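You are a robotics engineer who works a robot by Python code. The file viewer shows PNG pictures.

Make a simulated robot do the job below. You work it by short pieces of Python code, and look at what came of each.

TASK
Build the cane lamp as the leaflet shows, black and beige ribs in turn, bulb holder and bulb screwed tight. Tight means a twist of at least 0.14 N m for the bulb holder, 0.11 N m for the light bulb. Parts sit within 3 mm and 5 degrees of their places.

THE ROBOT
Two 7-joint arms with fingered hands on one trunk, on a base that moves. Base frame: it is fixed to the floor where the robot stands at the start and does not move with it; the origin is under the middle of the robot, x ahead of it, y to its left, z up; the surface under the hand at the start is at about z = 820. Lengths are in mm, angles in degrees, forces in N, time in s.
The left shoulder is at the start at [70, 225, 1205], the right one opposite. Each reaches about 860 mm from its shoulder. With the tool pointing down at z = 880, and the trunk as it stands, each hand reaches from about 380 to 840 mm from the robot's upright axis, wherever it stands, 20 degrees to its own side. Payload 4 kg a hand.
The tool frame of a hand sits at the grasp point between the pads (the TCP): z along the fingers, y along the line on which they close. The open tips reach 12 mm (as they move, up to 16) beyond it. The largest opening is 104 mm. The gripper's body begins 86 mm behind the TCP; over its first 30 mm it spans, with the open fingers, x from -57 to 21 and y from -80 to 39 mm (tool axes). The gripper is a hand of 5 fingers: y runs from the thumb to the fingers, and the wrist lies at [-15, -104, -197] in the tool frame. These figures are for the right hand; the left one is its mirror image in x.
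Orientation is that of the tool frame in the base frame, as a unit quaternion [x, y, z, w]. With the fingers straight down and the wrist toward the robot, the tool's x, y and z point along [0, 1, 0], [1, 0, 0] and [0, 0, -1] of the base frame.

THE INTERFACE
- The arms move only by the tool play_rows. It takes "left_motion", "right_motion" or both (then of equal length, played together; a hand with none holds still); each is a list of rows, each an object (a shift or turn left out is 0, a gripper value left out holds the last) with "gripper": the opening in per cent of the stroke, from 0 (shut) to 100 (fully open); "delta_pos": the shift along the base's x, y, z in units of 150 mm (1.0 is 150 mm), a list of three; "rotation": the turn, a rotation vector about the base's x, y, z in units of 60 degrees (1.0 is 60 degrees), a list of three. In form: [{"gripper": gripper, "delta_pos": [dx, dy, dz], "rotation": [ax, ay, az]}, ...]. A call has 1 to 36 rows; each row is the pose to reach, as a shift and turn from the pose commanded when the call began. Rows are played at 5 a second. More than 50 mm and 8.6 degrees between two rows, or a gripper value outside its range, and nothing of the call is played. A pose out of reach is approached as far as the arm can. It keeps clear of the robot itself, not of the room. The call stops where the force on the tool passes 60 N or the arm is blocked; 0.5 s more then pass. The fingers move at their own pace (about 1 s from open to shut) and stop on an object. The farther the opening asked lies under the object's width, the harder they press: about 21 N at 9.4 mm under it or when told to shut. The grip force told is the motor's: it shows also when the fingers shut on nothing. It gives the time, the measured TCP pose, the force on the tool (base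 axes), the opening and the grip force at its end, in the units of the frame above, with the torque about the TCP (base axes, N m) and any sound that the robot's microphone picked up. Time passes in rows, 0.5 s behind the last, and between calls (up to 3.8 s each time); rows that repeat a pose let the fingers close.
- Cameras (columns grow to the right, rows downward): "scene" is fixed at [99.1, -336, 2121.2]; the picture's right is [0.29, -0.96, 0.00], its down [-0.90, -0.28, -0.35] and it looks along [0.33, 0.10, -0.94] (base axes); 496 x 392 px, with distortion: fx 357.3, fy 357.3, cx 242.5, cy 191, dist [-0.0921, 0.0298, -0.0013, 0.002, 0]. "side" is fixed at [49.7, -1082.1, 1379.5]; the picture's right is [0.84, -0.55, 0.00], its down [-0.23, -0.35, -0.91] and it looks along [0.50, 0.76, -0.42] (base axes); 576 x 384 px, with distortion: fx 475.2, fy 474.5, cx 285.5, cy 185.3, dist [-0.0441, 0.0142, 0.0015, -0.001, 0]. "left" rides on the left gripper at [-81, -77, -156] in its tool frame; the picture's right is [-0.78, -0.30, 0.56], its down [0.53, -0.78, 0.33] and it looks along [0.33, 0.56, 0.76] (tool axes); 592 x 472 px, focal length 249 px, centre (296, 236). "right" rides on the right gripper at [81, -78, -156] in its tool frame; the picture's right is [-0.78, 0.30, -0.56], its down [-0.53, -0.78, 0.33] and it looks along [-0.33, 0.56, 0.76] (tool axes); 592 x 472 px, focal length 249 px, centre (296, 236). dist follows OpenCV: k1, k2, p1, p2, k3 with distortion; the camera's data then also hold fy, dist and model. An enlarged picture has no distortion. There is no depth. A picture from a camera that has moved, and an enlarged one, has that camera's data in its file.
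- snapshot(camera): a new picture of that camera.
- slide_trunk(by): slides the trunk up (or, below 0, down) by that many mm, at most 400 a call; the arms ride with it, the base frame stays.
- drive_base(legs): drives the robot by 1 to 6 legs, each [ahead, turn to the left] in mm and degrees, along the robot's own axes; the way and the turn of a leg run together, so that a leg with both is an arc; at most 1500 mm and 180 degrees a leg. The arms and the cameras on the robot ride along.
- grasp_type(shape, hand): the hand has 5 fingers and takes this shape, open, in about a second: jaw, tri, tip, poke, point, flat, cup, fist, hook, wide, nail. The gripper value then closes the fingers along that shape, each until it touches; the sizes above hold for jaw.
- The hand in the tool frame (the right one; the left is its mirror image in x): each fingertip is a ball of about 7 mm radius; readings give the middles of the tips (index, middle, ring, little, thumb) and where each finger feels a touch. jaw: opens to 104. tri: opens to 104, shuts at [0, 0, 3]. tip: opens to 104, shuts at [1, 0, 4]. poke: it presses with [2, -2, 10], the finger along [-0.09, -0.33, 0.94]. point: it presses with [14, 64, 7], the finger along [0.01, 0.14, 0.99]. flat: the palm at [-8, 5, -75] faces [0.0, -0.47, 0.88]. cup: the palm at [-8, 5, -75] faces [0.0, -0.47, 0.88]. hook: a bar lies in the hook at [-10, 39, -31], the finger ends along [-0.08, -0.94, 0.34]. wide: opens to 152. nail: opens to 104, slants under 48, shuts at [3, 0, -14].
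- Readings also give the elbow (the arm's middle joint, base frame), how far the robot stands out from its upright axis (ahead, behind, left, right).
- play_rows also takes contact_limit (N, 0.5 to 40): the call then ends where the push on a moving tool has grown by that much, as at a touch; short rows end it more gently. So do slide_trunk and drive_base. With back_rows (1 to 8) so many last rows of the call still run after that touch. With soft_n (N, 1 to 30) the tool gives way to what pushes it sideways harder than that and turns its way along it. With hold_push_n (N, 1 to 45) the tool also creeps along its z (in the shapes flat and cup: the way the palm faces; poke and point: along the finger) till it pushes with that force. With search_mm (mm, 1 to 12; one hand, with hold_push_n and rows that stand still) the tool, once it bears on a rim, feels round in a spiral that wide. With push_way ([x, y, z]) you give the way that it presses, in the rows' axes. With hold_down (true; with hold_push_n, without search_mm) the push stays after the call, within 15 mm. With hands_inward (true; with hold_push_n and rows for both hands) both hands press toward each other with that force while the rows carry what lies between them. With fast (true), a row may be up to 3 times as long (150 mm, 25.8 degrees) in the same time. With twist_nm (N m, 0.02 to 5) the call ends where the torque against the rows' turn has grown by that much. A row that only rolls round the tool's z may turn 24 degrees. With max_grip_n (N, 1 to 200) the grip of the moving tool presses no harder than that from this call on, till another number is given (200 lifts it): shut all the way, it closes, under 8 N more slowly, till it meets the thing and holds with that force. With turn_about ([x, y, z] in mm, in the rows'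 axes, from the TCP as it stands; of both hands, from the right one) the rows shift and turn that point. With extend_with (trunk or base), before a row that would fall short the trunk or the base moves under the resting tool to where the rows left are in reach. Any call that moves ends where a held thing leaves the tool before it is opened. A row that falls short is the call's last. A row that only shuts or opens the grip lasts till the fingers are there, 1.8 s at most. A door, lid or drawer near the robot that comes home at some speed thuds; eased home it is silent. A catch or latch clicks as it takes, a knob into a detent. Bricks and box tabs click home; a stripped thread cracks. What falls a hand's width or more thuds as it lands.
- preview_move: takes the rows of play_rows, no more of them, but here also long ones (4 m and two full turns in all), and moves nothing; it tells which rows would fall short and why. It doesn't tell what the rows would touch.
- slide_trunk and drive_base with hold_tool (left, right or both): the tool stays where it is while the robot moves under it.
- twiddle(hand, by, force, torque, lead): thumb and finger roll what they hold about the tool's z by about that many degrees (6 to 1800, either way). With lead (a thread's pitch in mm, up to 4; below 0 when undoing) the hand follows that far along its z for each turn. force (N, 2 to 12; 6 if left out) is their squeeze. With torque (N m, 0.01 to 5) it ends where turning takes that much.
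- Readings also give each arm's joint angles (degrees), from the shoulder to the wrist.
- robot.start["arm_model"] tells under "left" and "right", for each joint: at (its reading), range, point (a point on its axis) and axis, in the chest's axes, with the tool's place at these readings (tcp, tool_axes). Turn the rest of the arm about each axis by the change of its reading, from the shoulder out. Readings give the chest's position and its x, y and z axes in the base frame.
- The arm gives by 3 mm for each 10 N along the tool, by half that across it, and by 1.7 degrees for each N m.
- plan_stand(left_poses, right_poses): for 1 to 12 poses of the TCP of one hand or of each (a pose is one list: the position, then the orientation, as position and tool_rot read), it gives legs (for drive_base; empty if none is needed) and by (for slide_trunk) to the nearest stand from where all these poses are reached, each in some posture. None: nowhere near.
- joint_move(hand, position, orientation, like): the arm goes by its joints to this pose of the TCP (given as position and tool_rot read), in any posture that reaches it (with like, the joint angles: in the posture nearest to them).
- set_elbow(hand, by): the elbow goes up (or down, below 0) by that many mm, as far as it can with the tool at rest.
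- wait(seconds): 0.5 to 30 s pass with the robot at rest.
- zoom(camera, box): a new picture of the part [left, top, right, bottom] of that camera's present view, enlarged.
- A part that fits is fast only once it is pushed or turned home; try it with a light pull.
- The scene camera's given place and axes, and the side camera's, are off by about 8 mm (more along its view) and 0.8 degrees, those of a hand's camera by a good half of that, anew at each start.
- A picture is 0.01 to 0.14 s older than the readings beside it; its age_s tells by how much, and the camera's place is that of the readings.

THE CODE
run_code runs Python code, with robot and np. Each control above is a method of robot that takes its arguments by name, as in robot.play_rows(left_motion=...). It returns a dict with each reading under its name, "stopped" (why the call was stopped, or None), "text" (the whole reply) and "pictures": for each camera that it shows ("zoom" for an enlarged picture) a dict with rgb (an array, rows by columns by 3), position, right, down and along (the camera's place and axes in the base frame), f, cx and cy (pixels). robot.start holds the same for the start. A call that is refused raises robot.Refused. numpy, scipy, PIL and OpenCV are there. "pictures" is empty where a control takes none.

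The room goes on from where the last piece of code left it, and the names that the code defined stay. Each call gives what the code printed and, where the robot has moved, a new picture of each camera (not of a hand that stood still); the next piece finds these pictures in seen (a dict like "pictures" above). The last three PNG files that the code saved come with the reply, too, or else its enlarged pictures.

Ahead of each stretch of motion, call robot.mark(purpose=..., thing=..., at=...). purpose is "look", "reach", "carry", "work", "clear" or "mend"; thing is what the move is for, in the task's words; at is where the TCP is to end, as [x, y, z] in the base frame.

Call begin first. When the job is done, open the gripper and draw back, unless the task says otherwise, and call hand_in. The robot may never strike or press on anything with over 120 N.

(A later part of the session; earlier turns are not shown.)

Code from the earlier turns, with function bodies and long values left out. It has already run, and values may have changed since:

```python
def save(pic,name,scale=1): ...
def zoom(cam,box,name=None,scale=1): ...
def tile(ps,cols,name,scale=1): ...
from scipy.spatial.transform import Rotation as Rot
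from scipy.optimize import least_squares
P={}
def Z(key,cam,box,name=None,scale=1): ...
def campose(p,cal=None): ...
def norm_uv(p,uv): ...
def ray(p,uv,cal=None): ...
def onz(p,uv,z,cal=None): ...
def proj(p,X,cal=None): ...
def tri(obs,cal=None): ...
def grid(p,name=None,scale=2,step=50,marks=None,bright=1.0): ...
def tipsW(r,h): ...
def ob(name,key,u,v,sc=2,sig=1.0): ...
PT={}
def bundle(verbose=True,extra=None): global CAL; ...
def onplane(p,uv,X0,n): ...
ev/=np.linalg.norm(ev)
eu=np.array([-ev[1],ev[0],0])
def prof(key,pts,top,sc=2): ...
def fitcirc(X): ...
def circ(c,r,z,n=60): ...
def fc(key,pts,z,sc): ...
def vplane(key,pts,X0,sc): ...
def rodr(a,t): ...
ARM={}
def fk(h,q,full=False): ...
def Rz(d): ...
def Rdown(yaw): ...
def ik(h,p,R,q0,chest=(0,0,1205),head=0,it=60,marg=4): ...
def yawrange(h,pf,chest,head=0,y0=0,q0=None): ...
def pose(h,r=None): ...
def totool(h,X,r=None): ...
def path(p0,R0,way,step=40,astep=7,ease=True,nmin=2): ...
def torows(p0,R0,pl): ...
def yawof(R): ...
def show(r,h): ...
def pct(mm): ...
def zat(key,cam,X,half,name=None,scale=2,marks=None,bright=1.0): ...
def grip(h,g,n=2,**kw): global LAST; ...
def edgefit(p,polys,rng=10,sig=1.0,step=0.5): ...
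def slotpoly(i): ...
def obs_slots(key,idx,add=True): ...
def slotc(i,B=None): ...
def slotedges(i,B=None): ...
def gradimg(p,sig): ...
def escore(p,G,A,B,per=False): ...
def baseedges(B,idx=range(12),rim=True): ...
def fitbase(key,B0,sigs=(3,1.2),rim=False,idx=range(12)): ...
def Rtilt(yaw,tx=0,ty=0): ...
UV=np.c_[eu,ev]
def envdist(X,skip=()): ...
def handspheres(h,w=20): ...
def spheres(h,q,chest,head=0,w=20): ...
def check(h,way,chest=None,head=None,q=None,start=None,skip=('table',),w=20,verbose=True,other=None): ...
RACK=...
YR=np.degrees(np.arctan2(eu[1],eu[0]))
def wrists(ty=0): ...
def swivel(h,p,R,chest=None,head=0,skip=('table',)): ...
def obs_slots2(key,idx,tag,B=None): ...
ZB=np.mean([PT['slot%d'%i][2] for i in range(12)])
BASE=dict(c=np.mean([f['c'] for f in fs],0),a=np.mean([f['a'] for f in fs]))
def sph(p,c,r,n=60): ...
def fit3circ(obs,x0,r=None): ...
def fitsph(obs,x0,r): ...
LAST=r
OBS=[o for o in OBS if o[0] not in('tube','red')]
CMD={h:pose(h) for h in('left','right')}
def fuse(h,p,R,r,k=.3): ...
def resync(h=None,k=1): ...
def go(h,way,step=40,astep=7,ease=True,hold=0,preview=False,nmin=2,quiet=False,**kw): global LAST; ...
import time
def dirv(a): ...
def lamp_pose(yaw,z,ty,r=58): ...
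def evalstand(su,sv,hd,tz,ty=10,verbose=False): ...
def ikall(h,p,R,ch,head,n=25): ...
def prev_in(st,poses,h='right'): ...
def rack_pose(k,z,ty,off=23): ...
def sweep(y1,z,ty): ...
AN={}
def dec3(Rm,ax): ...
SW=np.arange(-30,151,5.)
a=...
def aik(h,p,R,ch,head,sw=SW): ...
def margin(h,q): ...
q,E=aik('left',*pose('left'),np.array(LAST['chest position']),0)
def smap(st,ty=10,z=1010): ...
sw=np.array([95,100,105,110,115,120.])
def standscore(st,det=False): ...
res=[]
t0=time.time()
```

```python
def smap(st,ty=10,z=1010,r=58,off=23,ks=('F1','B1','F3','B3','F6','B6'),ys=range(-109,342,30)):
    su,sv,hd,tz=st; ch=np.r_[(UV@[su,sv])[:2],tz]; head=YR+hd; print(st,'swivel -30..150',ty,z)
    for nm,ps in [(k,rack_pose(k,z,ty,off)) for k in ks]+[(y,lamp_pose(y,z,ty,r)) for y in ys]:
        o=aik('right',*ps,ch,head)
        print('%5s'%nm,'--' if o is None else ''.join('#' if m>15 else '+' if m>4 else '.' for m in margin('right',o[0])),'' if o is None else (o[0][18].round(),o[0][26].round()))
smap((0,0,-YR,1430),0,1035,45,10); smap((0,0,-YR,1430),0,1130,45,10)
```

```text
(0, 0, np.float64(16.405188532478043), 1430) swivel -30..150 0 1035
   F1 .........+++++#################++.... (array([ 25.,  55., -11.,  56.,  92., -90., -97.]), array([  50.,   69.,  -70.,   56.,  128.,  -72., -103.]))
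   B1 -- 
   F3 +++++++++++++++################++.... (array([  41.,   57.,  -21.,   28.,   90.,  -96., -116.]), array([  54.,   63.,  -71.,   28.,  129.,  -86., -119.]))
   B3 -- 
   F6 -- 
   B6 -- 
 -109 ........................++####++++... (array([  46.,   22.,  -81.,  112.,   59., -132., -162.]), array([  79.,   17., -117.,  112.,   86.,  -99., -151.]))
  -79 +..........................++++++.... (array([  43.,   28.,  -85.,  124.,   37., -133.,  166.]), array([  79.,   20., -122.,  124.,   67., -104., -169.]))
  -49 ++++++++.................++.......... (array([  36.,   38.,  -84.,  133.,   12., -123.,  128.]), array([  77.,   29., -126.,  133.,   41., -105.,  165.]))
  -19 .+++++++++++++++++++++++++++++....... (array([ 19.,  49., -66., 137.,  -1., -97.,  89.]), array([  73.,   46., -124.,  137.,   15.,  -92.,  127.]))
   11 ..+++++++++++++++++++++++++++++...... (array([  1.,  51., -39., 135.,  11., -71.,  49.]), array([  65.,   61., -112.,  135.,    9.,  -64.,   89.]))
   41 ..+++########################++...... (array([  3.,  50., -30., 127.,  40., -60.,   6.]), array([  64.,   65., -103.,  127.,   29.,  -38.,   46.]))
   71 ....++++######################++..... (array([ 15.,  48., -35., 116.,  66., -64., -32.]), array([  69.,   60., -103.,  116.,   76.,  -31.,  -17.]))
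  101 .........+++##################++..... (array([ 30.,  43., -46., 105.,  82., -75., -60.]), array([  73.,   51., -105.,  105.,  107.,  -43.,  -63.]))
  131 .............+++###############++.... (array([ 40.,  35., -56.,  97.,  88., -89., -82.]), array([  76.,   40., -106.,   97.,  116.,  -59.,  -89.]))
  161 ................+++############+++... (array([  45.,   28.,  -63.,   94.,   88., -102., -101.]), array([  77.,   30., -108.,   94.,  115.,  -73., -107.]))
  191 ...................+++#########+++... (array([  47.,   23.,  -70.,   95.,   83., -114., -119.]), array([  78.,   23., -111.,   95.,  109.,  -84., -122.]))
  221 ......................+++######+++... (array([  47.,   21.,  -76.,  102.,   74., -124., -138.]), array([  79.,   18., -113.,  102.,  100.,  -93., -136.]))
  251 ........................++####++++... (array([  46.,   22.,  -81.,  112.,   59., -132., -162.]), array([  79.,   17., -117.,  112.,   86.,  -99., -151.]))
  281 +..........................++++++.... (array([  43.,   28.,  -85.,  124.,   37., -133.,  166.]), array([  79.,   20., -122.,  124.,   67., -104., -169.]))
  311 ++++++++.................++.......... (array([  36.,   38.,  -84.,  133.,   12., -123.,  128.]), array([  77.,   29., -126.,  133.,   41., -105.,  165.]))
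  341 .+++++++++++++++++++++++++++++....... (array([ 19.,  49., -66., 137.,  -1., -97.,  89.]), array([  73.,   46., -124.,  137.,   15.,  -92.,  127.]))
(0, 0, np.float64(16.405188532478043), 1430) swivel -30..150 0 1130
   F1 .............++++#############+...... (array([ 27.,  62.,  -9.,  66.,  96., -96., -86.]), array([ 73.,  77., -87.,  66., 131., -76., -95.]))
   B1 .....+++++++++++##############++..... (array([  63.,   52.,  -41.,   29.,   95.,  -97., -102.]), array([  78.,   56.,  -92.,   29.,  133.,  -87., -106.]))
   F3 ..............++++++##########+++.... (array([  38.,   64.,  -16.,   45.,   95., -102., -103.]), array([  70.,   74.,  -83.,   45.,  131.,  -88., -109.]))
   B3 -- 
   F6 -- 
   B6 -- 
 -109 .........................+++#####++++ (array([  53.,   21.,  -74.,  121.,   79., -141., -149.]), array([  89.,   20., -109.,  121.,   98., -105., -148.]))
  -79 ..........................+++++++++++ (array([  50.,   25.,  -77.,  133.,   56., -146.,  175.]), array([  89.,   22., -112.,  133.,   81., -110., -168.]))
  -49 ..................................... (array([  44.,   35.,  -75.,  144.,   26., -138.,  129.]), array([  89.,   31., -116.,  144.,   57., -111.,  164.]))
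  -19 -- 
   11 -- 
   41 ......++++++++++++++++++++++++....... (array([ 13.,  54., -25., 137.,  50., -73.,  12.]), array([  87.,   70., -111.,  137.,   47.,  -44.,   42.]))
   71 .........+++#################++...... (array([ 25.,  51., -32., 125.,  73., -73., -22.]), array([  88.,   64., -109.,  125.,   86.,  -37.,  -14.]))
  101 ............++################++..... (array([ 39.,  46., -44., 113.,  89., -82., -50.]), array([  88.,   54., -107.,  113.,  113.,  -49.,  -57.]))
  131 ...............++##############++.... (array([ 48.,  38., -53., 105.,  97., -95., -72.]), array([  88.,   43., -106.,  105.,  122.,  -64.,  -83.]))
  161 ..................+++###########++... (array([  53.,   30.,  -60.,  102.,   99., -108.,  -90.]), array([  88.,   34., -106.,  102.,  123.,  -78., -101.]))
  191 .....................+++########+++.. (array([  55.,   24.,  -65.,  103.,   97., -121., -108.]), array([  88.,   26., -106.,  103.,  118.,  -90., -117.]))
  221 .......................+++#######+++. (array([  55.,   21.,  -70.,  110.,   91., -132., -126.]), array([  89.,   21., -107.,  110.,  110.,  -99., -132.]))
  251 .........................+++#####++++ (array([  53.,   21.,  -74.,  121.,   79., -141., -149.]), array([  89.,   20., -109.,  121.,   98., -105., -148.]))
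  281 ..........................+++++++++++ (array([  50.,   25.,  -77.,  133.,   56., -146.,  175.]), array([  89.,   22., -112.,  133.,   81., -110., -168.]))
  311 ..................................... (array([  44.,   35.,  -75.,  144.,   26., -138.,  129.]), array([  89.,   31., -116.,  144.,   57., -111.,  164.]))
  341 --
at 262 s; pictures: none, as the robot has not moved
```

```python
def rack_poseB(k,z,ty,off): return np.r_[(RACK[k]+off*eu)[:2],z],Rtilt(YR-90,0,ty)
def lamp_poseB(yaw,z,ty,r): return np.r_[(BASE['c']+r*dirv(yaw+90))[:2],z],Rtilt(yaw,0,ty)
LH=[(k,rack_pose(k,z,ty,off)) for k,ty,off,z0 in(('F1',0,10,1033),('F2',10,23,1003),('F6',10,23,1003),('B1',0,10,1033),('B2',10,23,1003),('B4',0,10,1033)) for z in(z0,z0+110)]
LH+=[(y,lamp_pose(y,z,10,58)) for y in range(-19,282,60) for z in(1010,1090)]+[(y,lamp_pose(y,z,0,45)) for y in range(11,252,60) for z in(1040,1120)]
LL=[('B6',rack_pose('B6',z,10,23)) for z in(1003,1110)]+[(y,lamp_pose(y,z,10,58)) for y in(41,101) for z in(1010,1090)]
sw=np.array([90,95,100,105,110,115,120.])
def sc2(st,L,det=False):
    su,sv,hd,tz=st; ch=np.r_[(UV@[su,sv])[:2],tz]; head=YR+hd; M=[];nm=[]
    for n,ps in L:
        o=aik('right',*ps,ch,head,sw)
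        if o is None: return -99
        M.append(margin('right',o[0])); nm.append(n)
    M=np.array(M)
    if det: return [(n,round(m.max()),int(sw[m.argmax()])) for n,m in zip(nm,M) if m.max()<20]
    return M.max(1).min()
res=[]
for su in(-40,-20,0,20):
  for sv in(220,260,300,340):
    for hd in(30,40,50,60):
        a=max((sc2((su,sv,hd,tz),LH),tz) for tz in(1360,1400,1435)); b=max((sc2((su,sv,hd,tz),LL),tz) for tz in(1250,1300,1350,1400,1435))
        res.append((min(a[0],b[0]),su,sv,hd,*a,*b))
res.sort(reverse=True); print(np.array(res[:15]))
for r_ in res[:3]: print(r_[1:4],sc2((*r_[1:4],r_[5]),LH,True))
```

```text
[[  12.78    0.    300.     40.     12.78 1435.     23.64 1400.  ]
 [  12.42   20.    220.     30.     12.42 1435.     13.3  1300.  ]
 [  11.15    0.    260.     40.     11.15 1435.     14.99 1350.  ]
 [  10.49  -20.    300.     40.     10.49 1435.     20.9  1350.  ]
 [   9.42    0.    260.     30.      9.42 1360.     16.2  1300.  ]
 [   9.33   20.    260.     30.      9.33 1360.     20.35 1350.  ]
 [   8.11  -40.    300.     40.      8.45 1400.      8.11 1250.  ]
 [   7.47   20.    300.     40.      7.47 1435.     23.93 1435.  ]
 [   5.94   20.    260.     40.      5.94 1435.     15.25 1400.  ]
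 [   5.18  -20.    260.     40.     14.59 1435.      5.18 1250.  ]
 [   5.14  -40.    340.     50.      5.14 1435.     17.44 1350.  ]
 [   1.36  -20.    340.     50.      1.36 1435.     22.36 1400.  ]
 [   1.29    0.    220.     40.      3.68 1435.      1.29 1250.  ]
 [   0.51   20.    340.     40.      0.51 1400.     30.26 1435.  ]
 [   0.08    0.    300.     30.      0.08 1360.     24.68 1350.  ]]
(0, 300, 40) [('F6', 13, 90), (-19, 20, 95), (-19, 16, 100), (221, 13, 95), (221, 15, 110), (281, 13, 115), (281, 14, 110), (251, 15, 105), (251, 16, 115)]
(20, 220, 30) [(-19, 18, 95), (-19, 12, 100), (221, 14, 90), (221, 15, 105), (281, 16, 105), (281, 16, 110), (11, 13, 90), (251, 18, 105), (251, 18, 115)]
(0, 260, 40) [('F1', 11, 90), ('F6', 13, 90), ('B4', 20, 90), (-19, 18, 95), (-19, 13, 100), (221, 20, 105), (281, 18, 115), (281, 19, 115), (11, 13, 90), (251, 19, 110)]
at 262 s; pictures: none, as the robot has not moved
```

```python
def arcs(x,y,th,legs,n=12):
    out=[]
    for a,t in legs:
        for i in range(n):
            m=np.radians(th+t/n/2); x+=a/n*np.cos(m); y+=a/n*np.sin(m); th+=t/n; out.append((x,y,th))
    return np.array(out)
def plan_drive(goal_uv,goal_hd,hmid,start=None):
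    x0,y0,t0=start or LAST['robot x, y, heading']; g=(UV@goal_uv)[:2]; tg=YR+goal_hd; tm=YR+hmid
    s=least_squares(lambda v:arcs(x0,y0,t0,[(v[0],tm-t0),(v[1],tg-tm)])[-1,:2]-g,[-100,100]); legs=[[float(s.x[0]),float(tm-t0)],[float(s.x[1]),float(tg-tm)]]
    tr=arcs(x0,y0,t0,legs); return legs,np.c_[np.c_[tr[:,:2],np.zeros(len(tr))]@UV,tr[:,2]-YR]
for hm in(-30,-10,90,110):
    legs,tr=plan_drive([0,280],40,hm); print(hm,np.round(legs),tr[:,0].min().round(),tr[:,0].max().round(),tr[:,1].max().round())
print(LAST['robot x, y, heading'],LAST['right_joint angles'])
zat('s_rb','scene',[0,0,200],130,'z1.png',2,bright=1.4,marks=[circ([0,0],270,250,90)]);
```

```text
-30 [[ 1417.   -47.]
 [-1466.    70.]] -0.0 1372.0 280.0
-10 [[ 1347.   -27.]
 [-1427.    50.]] 0.0 1335.0 280.0
90 [[ 615.   73.]
 [-844.  -50.]] -0.0 346.0 280.0
110 [[ 388.   93.]
 [-651.  -70.]] -0.0 190.0 280.0
[2.6, 0.1, 0.2] [-61.7, 109.2, 17.3, 139.8, 8.0, -36.4, 101.6]
at 262 s; pictures: z1.png
```

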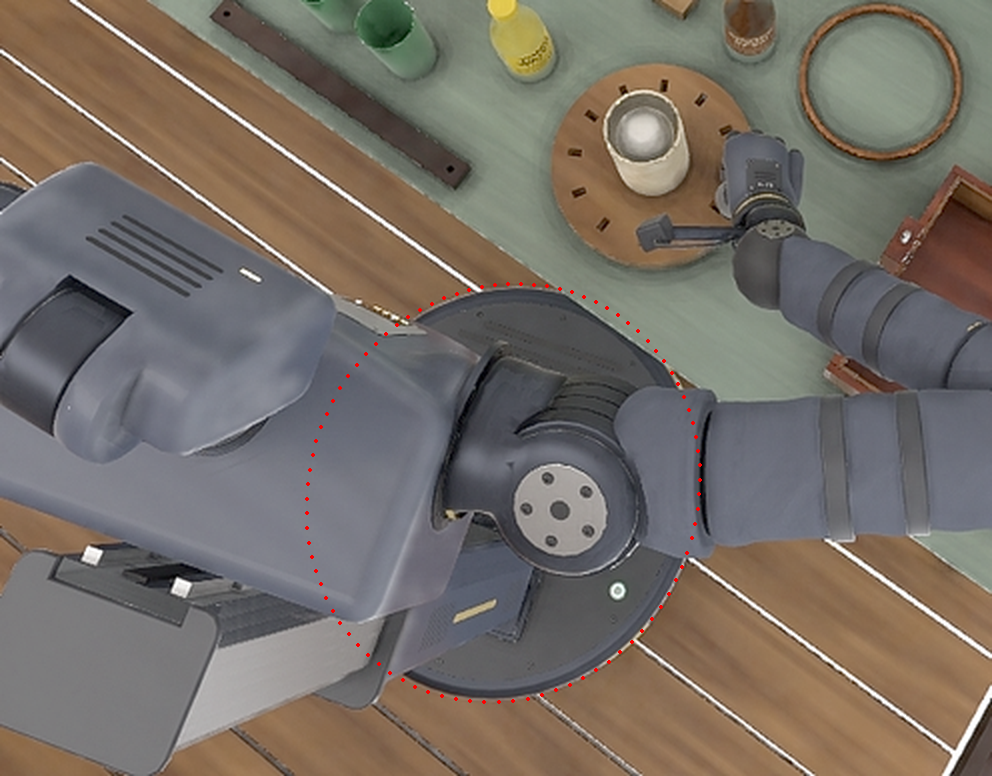

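```python
robot.mark(purpose='clear',thing='lamp base',at=[360,-232,1100])
resync('right'); p,R=CMD['right']
r=go('right',[(p+[5,-6,22],R,pct(22))],step=10)
LAST=r=robot.slide_trunk(by=215); resync(); show(r,'right'); print(r['chest position'])
zat('s_b8','scene',BASE['c'],42); print(fitbase('s_b8',BASE))
```

```text
right t 262.7 p [ 361.1 -232.3  882.9] yaw 12.2 z [-0.04  0.21 -0.98] F [-0.4, -0.1, -0.1] M [0.04, 0.01, 0.0] w 24.6 gf 0.1 stop: None
   | right joints allow a turn about the tool's z of: [10.0, -310.0]
right t 266.1 p [ 360.7 -233.4 1096. ] yaw 12.2 z [-0.04  0.21 -0.98] F [-1.1, -0.1, 0.6] M [-0.02, 0.01, -0.01] w 23.6 gf 0.0 stop: None
[0.6, 1.0, 1418.4]
({'c': array([ 362.18, -142.97,  852.91]), 'a': np.float64(11.002146705719388)}, np.float64(0.5015174506594997))
at 266 s; pictures: scene, right, left, side, 192_zoom.png
```

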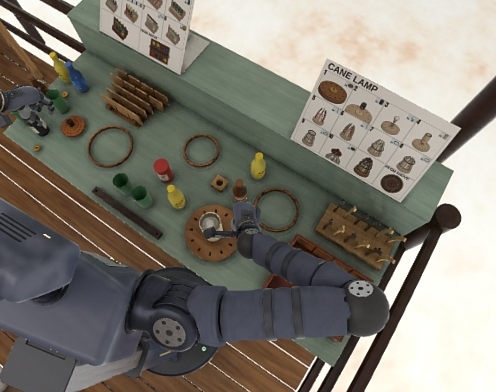

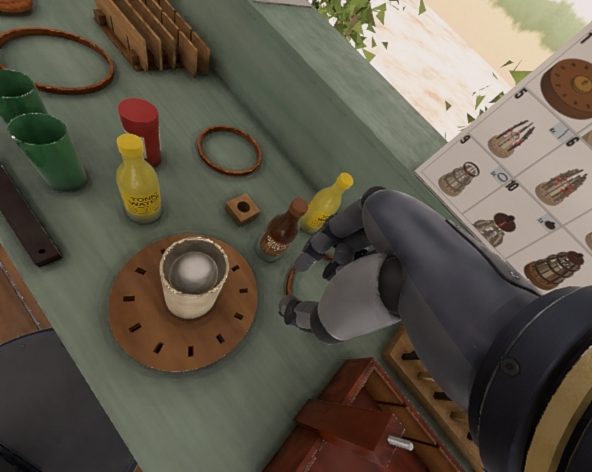

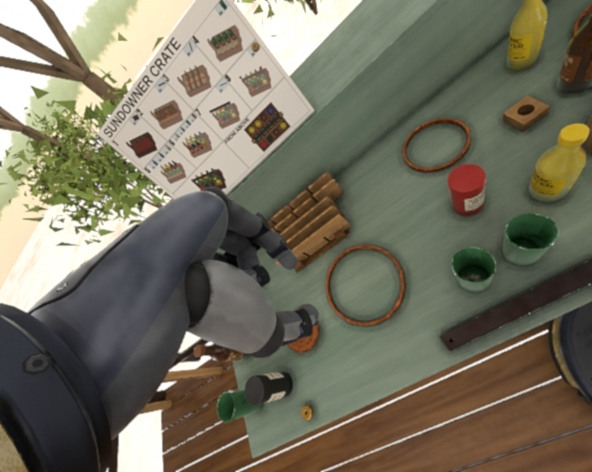

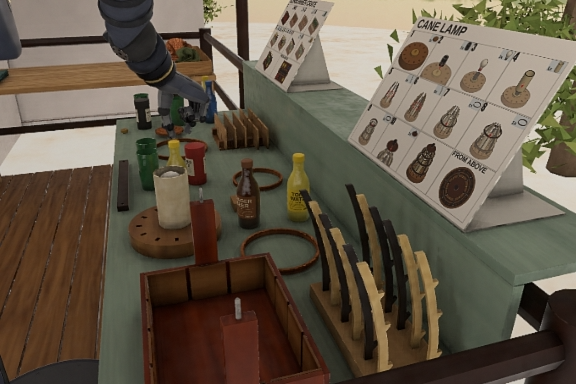

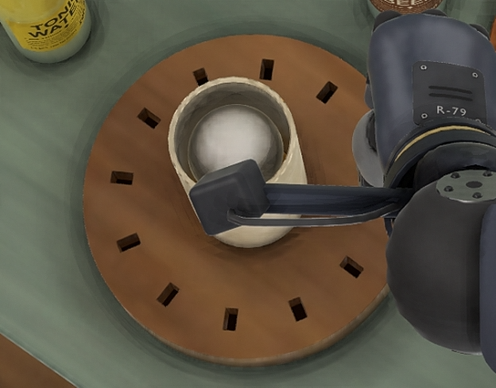

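```python
Z('s_rack2','scene',[318,188,408,270]); Z('s_rl','scene',[70,112,153,177]); Z('s_rs2','scene',[160,118,243,183]); Z('s_cap2','scene',[35,95,118,160])
zat('r_b9','right',BASE['c'],90); obs_slots2('r_b9',[2,3,4,5,6,7,8,9],'n')
zat('d_b9','side',BASE['c']+[0,0,40],55); obs_slots2('d_b9',[4,5,6,7,8,9],'n')
zat('l_rl','left',[581,385,829],70); zat('l_rs','left',[674,18,829],50); zat('r_rs','right',[674,18,829],50); zat('r_rl','right',[581,385,829],70); zat('d_rl','side',[581,385,829],48); zat('d_cap','side',[617,578,850],48); zat('d_rs','side',[674,18,829],48)
grid(P['s_rack2'],'z1.png',2.5,bright=1.4,marks=[proj(P['s_rack2'],np.array(list(RACK.values())))])
zat('d_hand','side',pose('right')[0]+[0,0,25],48,'z2.png',bright=1.6,marks=[tipsW(LAST,'right')]); zat('r_hand','right',pose('right')[0]+[0,0,15],100,'z3.png',bright=1.4,marks=[tipsW(LAST,'right')]); print(LAST['right_fingertips'])
```

```text
2 [0.75 0.5 ] 0.62; 3 [0.75 0.25] 0.57; 4 [ 1.  -0.5] 0.57; 5 [ 1. -1.] 0.54; 6 [ 1.5 -1.5] 0.56; 7 [ 1.75 -0.75] 0.55; 8 [ 2.5 -0.5] 0.58; 9 [2.75 0.  ] 0.59; 
4 [-0.75 -1.  ] 0.66; 5 [-0.5 -1. ] 0.64; 6 [ 0. -1.] 0.63; 7 [ 0.5 -1. ] 0.65; 8 [ 0.25 -0.75] 0.66; 9 [-0.75 -0.5 ] 0.45; 
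[[0.2, 17.0, 3.6], [-8.9, -3.4, -47.6], [-25.0, -6.9, -55.0], [-35.5, -8.9, -62.8], [0.5, -18.7, 2.4]]
at 266 s; pictures: z1.png, z2.png, z3.png
```

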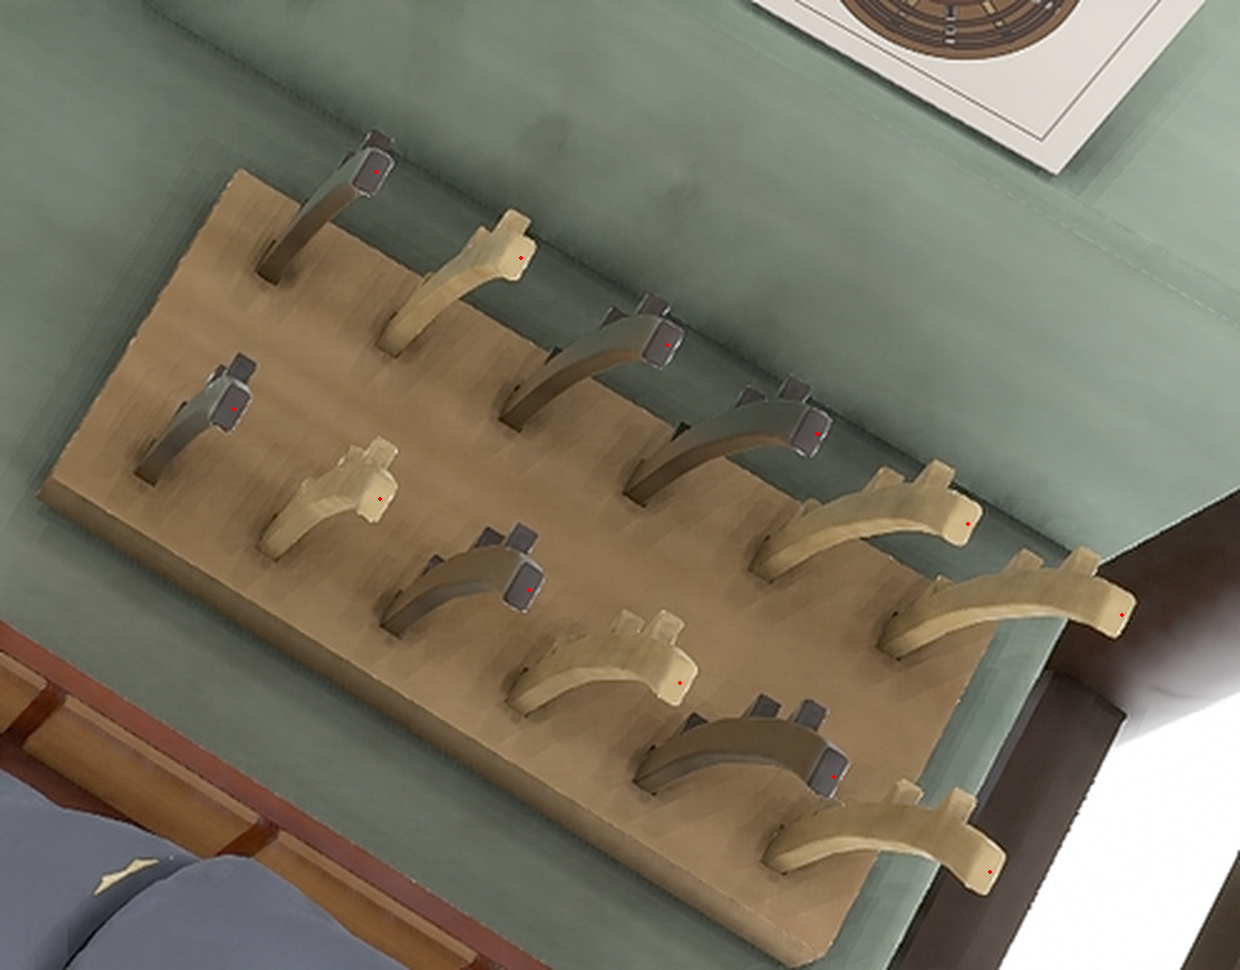

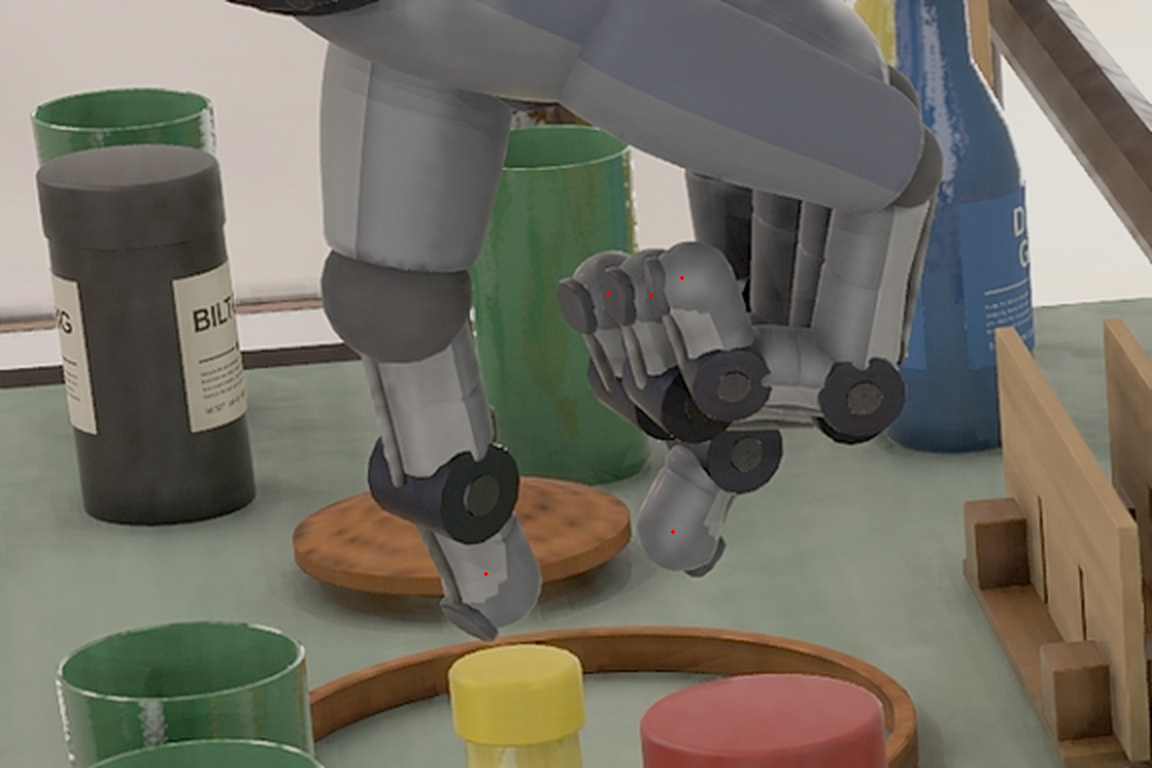

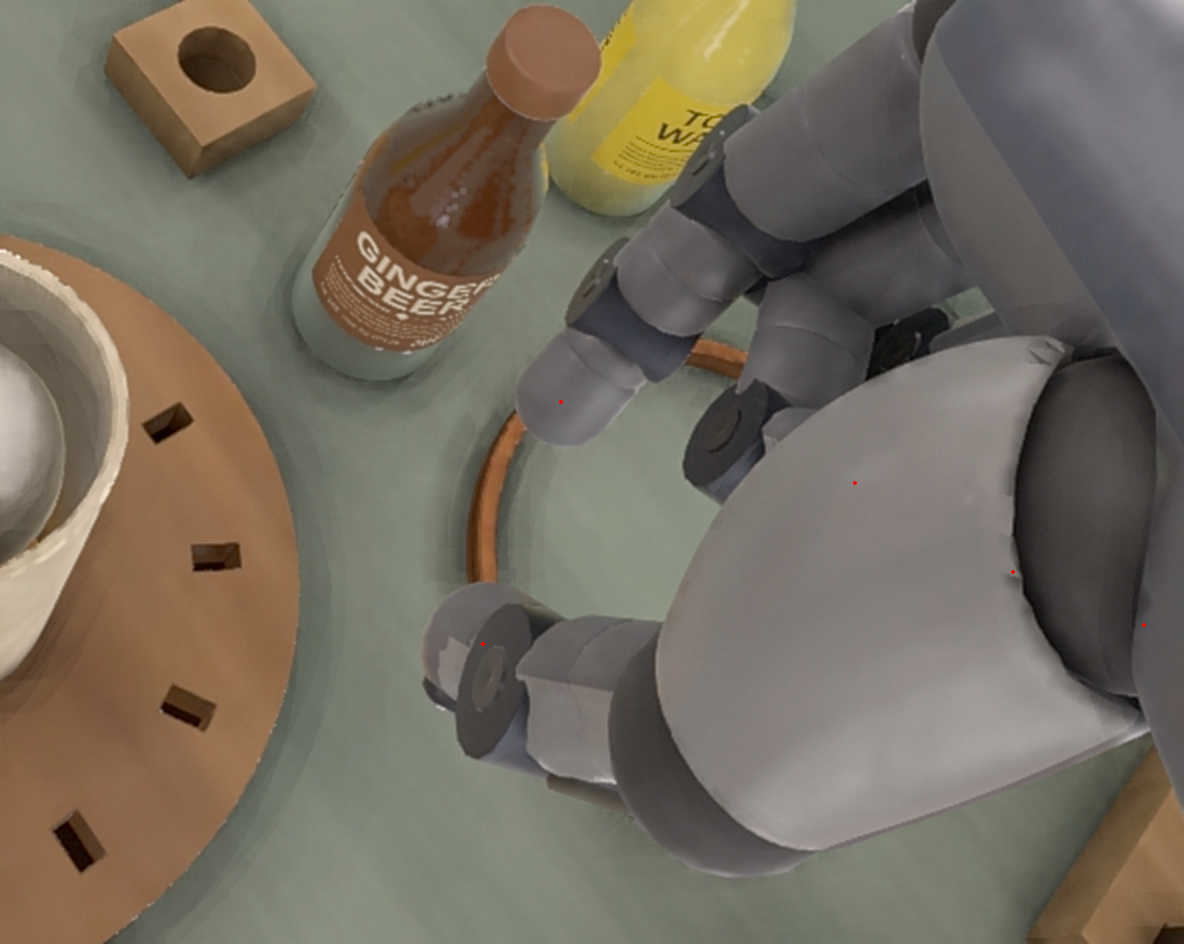

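```python
for n,uv in dict(F1=(231,405),F2=(377,494),B6=(1118,612)).items(): ob(n,'s_rack2',*uv,2.5)
ob('F2','d_rackA',268,213); ob('B6','d_F6',629,-999) if False else None
OBS=[o for o in OBS if o[0]!='B6']
s=bundle()
for k in RACK:
    if k in PT: print(k,PT[k]@np.c_[UV,[0,0,1]],(PT[k]-RACK[k])@UV)
x0,y0,t0=LAST['robot x, y, heading']; g=(UV@[-8,285])[:2]; d=g-[x0,y0]; hb=np.degrees(np.arctan2(-d[1],-d[0]))
legs=[[0,float(hb-t0)],[-float(np.linalg.norm(d)),0],[0,float(YR+40-hb)]]; print(legs)
robot.mark(purpose='reach',thing='black rib',at=(RACK['F1']+[0,0,40]).tolist())
LAST=r=robot.drive_base(legs=legs); resync(); show(r,'right'); print(r['robot x, y, heading'],np.array(r['chest position'])@UV,r['chest position'],r['chest axes'])
```

```text
scene [ 0.19 -0.21 -0.18] [ 5.24  6.39 -4.68]
side [ 0.49 -0.01  0.07] [-0.66  0.56  1.66]
left [0.2  0.15 0.07] [ 0.74 -0.55  5.48]
right [ 0.57 -0.27  0.35] [-1.63  1.9   0.02]
rms 0.44449641937449746
  big hold l_a [0.31 2.21]
  big blk1 l_a [ 0.28 -2.24]
F1 [ 581.32  365.25 1054.2 ] [-0.28 -0.75]
F2 [ 581.54  408.83 1054.37] [-0.06 -1.37]
F3 [ 581.65  452.9  1054.4 ] [ 0.05 -1.5 ]
F4 [ 581.08  497.7  1054.85] [-0.52 -0.9 ]
F5 [ 581.36  540.62 1054.55] [-0.24 -2.18]
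F6 [ 581.36  585.29 1055.15] [-0.24 -1.71]
B1 [ 661.68  364.81 1053.84] [-0.42 -1.19]
B2 [ 661.25  409.05 1054.42] [-0.85 -1.15]
B3 [ 661.64  452.97 1054.26] [-0.46 -1.43]
B4 [ 661.51  496.64 1054.41] [-0.59 -1.96]
B5 [ 661.26  540.85 1054.7 ] [-0.84 -1.95]
[[0, 71.29781668264259], [-286.0217871660296, 0], [0, -47.903005215120636]]
right t 273.5 p [ 328.9 -337.4 1096.8] yaw 35.7 z [-0.12  0.17 -0.98] F [0.5, 0.1, 0.1] M [0.02, -0.03, 0.0] w 23.6 gf 0.1 stop: None
[-91.1, -267.5, 23.6] [-14.44 283.42] [-93.9, -267.8, 1418.2] [[0.9169, 0.399, -0.0001], [-0.399, 0.9169, -0.0004], [-0.0001, 0.0004, 1.0]]
at 274 s; pictures: scene, right, left, side
```

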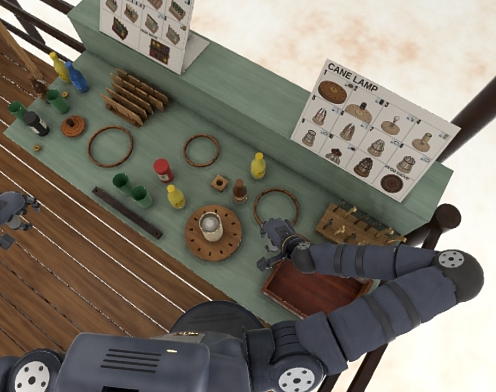

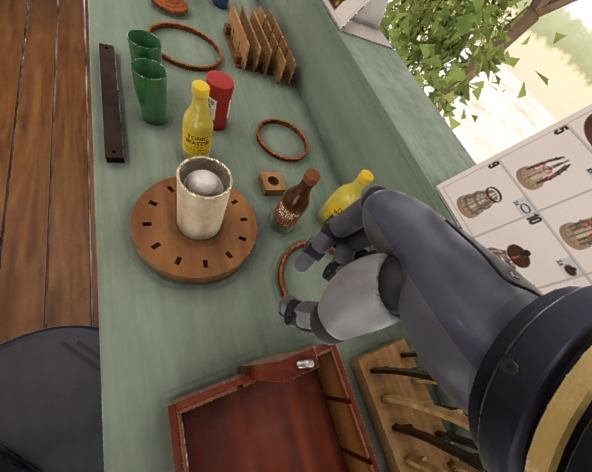

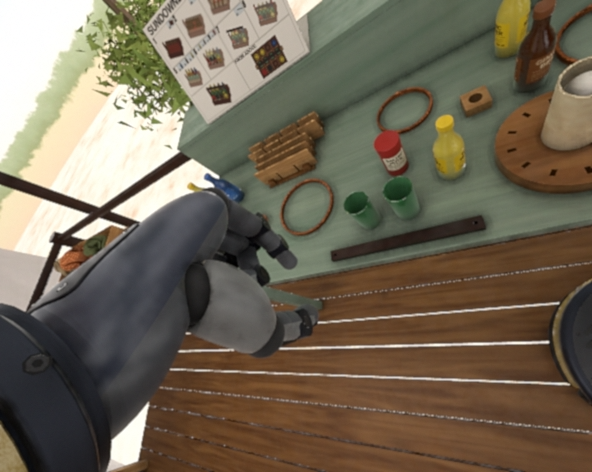

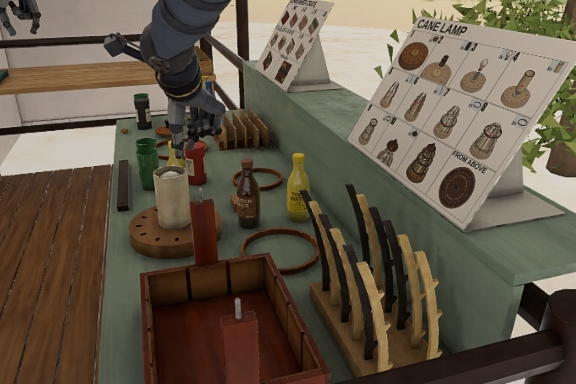

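```python
BASE=dict(c=np.array([362.2,-143.0,ZB]),a=11.0)
zat('r_b10','right',BASE['c'],80); print(fitbase('r_b10',BASE,idx=[1,2,3,4,5,6,7,8]))
RACK={'%s%d'%(r_,i+1):np.r_[(UV@np.array([u0,365.0+43.95*i]))[:2],1054.4] for r_,u0 in(('F',581.4),('B',661.5)) for i in range(6)}
Z('d_k1','side',[345,225,460,384]); Z('d_k2','side',[375,262,450,312]); Z('d_k3','side',[375,305,450,355]); 
Z('d_k4','side',[330,250,426,314]); Z('d_k5','side',[335,310,431,374])
tile([grid(P[k],None,1.6,bright=1.2) for k in('d_k2','d_k3')],1,'z1.png')
tile([grid(P[k],None,1.6,bright=1.3) for k in('d_k4','d_k5')],1,'z2.png')
```

```text
({'c': array([ 362.7 , -142.1 ,  852.91]), 'a': np.float64(11.008733608636152)}, np.float64(0.5764065365340024))
at 274 s; pictures: z1.png, z2.png
```

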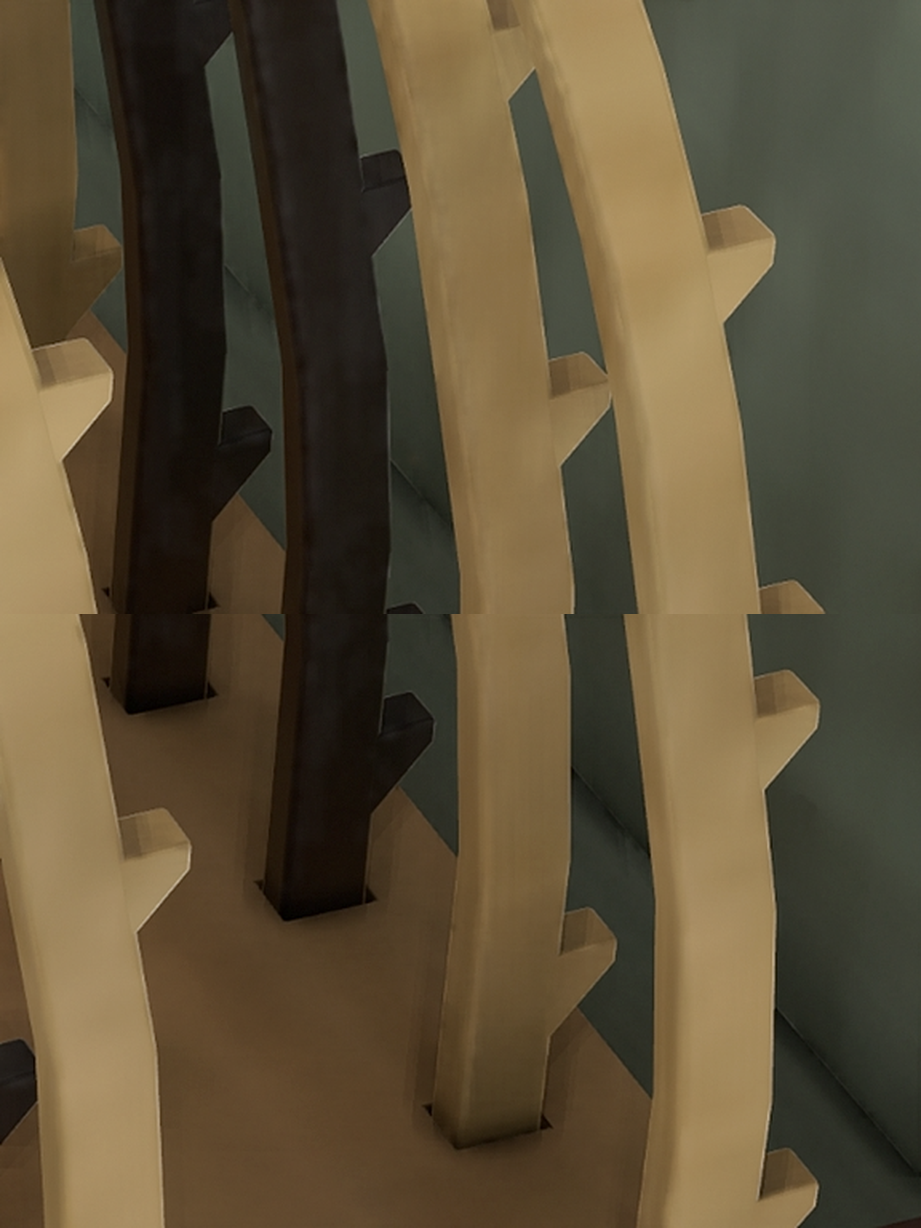

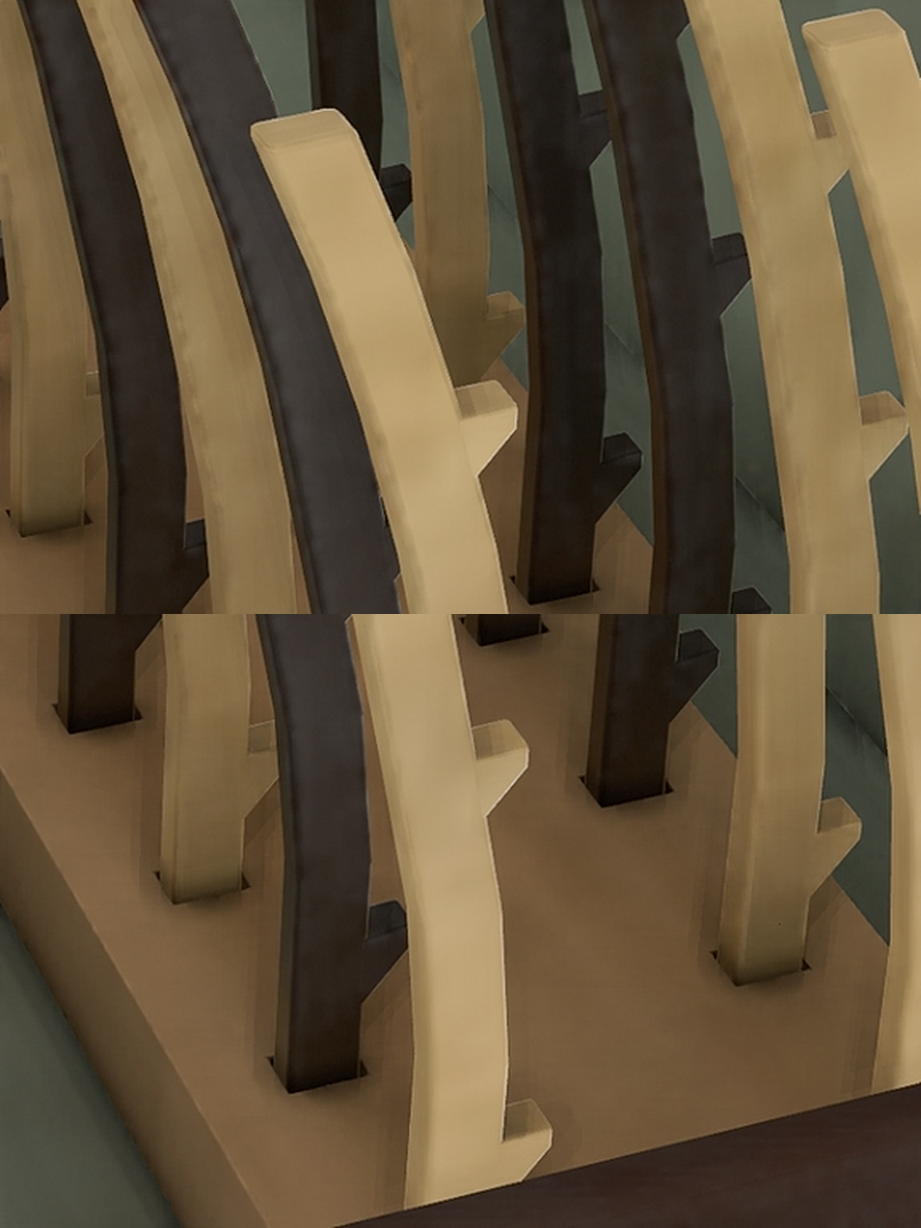

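```python
def prof(key,pts,top,dy=0,sc=1.6,side=3):
    X=onplane(P[key],(np.array(pts,float)-[0,dy])/sc,RACK[top]+ev*side,ev); print(np.c_[(X-RACK[top])@eu,X[:,2]].round(1).tolist())
print('F6 outer'); prof('d_k4',[(356,132),(385,205),(410,262),(440,350),(460,420),(516,410),(517,425),(479,475),(497,550),(508,610)],'F6')
prof('d_k5',[(476,760),(527,749),(528,764),(487,816),(502,905),(509,1050),(504,1142),(551,1130),(551,1143),(520,1183)],'F6',614)
print('B5'); prof('d_k3',[(570,660),(569,855),(560,957),(614,945),(614,960),(551,1037),(541,1133),(456,1149)],'B5',614)
print('F6 inner far edge'); prof('d_k4',[(251,127),(280,205),(315,290),(352,400),(385,505),(405,600)],'F6',side=-3)
prof('d_k5',[(352,620),(385,780),(408,900),(414,1040),(405,1200)],'F6',614,side=-3)
prof('d_k3',[(457,660),(457,850),(437,1110)],'B5',614,side=-3)
```

```text
F6 outer
[[6.9, 1053.6], [11.9, 1041.4], [16.3, 1031.6], [21.9, 1016.4], [25.9, 1004.2], [34.2, 1004.0], [34.6, 1001.5], [29.6, 994.3], [33.5, 980.9], [36.2, 970.0]]
[[40.9, 949.7], [48.9, 949.6], [49.4, 946.8], [43.7, 938.9], [47.8, 921.5], [51.7, 893.0], [52.7, 874.8], [60.4, 874.9], [60.7, 872.2], [56.2, 865.6]]
B5
[[47.3, 922.5], [51.3, 891.1], [52.3, 874.5], [60.1, 874.5], [60.4, 871.9], [52.7, 861.4], [53.4, 845.3], [41.0, 846.0]]
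F6 inner far edge
[[-4.9, 1052.8], [0.0, 1039.8], [6.1, 1025.2], [12.9, 1006.0], [19.2, 987.2], [23.6, 970.0]]
[[22.7, 973.9], [30.3, 943.8], [36.0, 920.3], [39.4, 892.8], [40.7, 860.9]]
[[35.4, 920.7], [39.2, 890.0], [41.6, 847.0]]
at 274 s; pictures: none, as the robot has not moved
```

```python
PZ=np.array([-24,0,28.5,46,76,93,103.6,124,135,148,158,170.4,185.6,195,208.4])
PX=np.array([53.4,53.3,52.4,51.4,47.5,43.6,40.9,36.1,33.3,29.3,25.9,21.8,16.2,12.1,6.3])-47.3
xo=lambda z:np.interp(z,PZ,PX)
RD_=24.
def rib_outline(D=None):
    D=D or RD_; o=[(6.,-D),(6.,0)]
    for (zt,zb,nxt) in((28.7,15.5,[46,60,76]),(103.6,93,[114,124,135]),(158,148,[170.4,185.6,195,208.4])):
        o+=[(xo(zb),zb),(xo(zt)+8.3,zt-2.7),(xo(zt)+8.1,zt),(xo(zt),zt)]+[(xo(z),z) for z in nxt]
    o+=[(xo(z)-12,z) for z in PZ[:0:-1]]+[(-6.,-D)]
    return np.array(o)
def rib_samples(ds=2.5,D=None):
    o=rib_outline(D); A=[];T=[]
    for a,b in zip(o,np.roll(o,-1,0)):
        L=np.linalg.norm(b-a); n=max(1,int(round(L/ds)))
        for f in (np.arange(n)+.5)/n: A.append(a+f*(b-a)); T.append((b-a)/L)
    A=np.array(A);T=np.array(T); z=np.zeros(len(A))
    return np.c_[A[:,0],z,A[:,1]],np.c_[T[:,0],z,T[:,1]],np.c_[T[:,1],z,-T[:,0]]
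RS=rib_samples()
def rib_edges(p,t,R,S=None):
    """silhouette edge points (and a point a little along the edge) of the rib at pose t,R, seen from picture p"""
    A,T,N=S or RS; c=(campose(p)[1]-t)@R; s=np.sign(c[1]); front=((c-A)*N).sum(1)>0
    B=A.copy(); B[:,1]=np.where(front,-s,s)*2.9
    return B@R.T+t,(B+.5*T)@R.T+t
def rack_rib(k): return np.r_[(RACK[k]+47.3*eu)[:2],846.0],Rz(YR)
def lamp_rib(i,B=None): B=B or BASE; return slotc(i,B),Rz(B['a']-30*i)
for k,nm in(('d_rackB','z1.png'),('s_rack2','z2.png')):
    grid(P[k],nm,2 if k[0]=='d' else 2.5,bright=1.3,marks=[proj(P[k],rib_edges(P[k],*rack_rib(r_))[0]) for r_ in('F6','B5','F3','B1')])
ST=(-14.4,283.4,23.5-YR,1418)
ch=np.array(LAST['chest position']); head=23.5
def line(nm,ps,idx=(20,24,27)):
    o=aik('right',*ps,ch,head); print('%5s'%nm,'--' if o is None else ''.join('#' if m>15 else '+' if m>4 else '.' for m in margin('right',o[0])),'' if o is None else [o[0][i].round().astype(int).tolist() for i in idx])
for k in('F1','B1','F5','B4'):
    for z in(1033,1130,1280): line(k,rack_pose(k,z,0,12))
for k in('F1','F3','B1'):
    for z in(1036,1130): line('b'+k,rack_poseB(k,z,0,9))
print(LAST['right_joint angles'])
```

```text
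F1 ........+++###################....... [[-13, 59, 11, 93, 91, -67, -60], [-17, 73, 0, 93, 105, -52, -63], [-9, 83, -18, 93, 119, -42, -68]]
   F1 ...........+++###########+........... [[-17, 66, 23, 101, 96, -74, -51], [-40, 80, 32, 101, 110, -58, -55], [-126, 85, 107, 101, 124, -48, -62]]
   F1 .............+++######............... [[-21, 80, 41, 102, 109, -83, -41], [-126, 81, 132, 102, 123, -69, -48], [-157, 72, 152, 102, 136, -59, -57]]
   B1 ....++++++#####################+..... [[12, 61, -9, 72, 97, -70, -70], [23, 72, -36, 72, 114, -58, -73], [49, 77, -73, 72, 130, -50, -79]]
   B1 .........++++###############+........ [[13, 69, -4, 80, 100, -76, -61], [30, 81, -36, 80, 117, -63, -65], [100, 83, -118, 80, 131, -55, -71]]
   B1 .............+++########+............ [[43, 80, -23, 81, 109, -86, -51], [141, 83, -137, 81, 125, -74, -57], [163, 75, -170, 81, 139, -66, -65]]
   F5 ...........++++##########++.......... [[-32, 55, 39, 79, 98, -82, -85], [-47, 65, 36, 79, 115, -69, -89], [-63, 73, 39, 79, 128, -61, -94]]
   F5 ..............+++#####++............. [[-43, 61, 54, 87, 104, -87, -76], [-69, 68, 63, 87, 119, -74, -81], [-96, 71, 77, 87, 132, -66, -88]]
   F5 ................++++................. [[-66, 70, 87, 88, 116, -96, -66], [-104, 68, 108, 88, 130, -84, -74], [-127, 64, 118, 88, 142, -76, -81]]
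   B4 .......+++++##################++..... [[-3, 63, 11, 61, 100, -79, -87], [-5, 73, -5, 61, 118, -70, -90], [4, 80, -26, 61, 133, -63, -95]]
   B4 ............+++###########+.......... [[-12, 71, 24, 70, 104, -85, -77], [-30, 81, 25, 70, 121, -74, -82], [-94, 87, 76, 70, 135, -67, -88]]
   B4 ...............++++###............... [[-26, 83, 46, 71, 113, -94, -68], [-135, 83, 138, 71, 129, -84, -74], [-161, 76, 151, 71, 142, -78, -80]]
  bF1 ++......................++++......... [[30, 54, -40, 96, 43, -122, 152], [53, 62, -74, 96, 61, -110, 163], [76, 63, -105, 96, 72, -100, 167]]
  bF1 ..........................+++++...... [[39, 60, -40, 103, 53, -133, 154], [69, 68, -80, 103, 70, -118, 163], [98, 66, -116, 103, 80, -107, 167]]
  bF3 ++++....................+++++++...... [[7, 59, -15, 101, 36, -120, 141], [25, 72, -46, 101, 54, -109, 154], [64, 76, -93, 101, 64, -98, 160]]
  bF3 ++........................++......... [[12, 66, -11, 108, 46, -130, 142], [39, 80, -50, 108, 63, -117, 153], [110, 80, -129, 108, 73, -105, 158]]
  bB1 ++++...................++++####++.... [[41, 51, -46, 76, 39, -116, 140], [59, 57, -76, 76, 58, -106, 149], [76, 57, -102, 76, 70, -98, 153]]
  bB1 +.........................+++#++..... [[50, 56, -47, 84, 45, -126, 139], [73, 62, -82, 84, 64, -115, 149], [93, 61, -111, 84, 77, -105, 152]]
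[-49.6, 110.7, 7.8, 140.7, 10.7, -33.6, 101.9]
at 274 s; pictures: z1.png, z2.png
```

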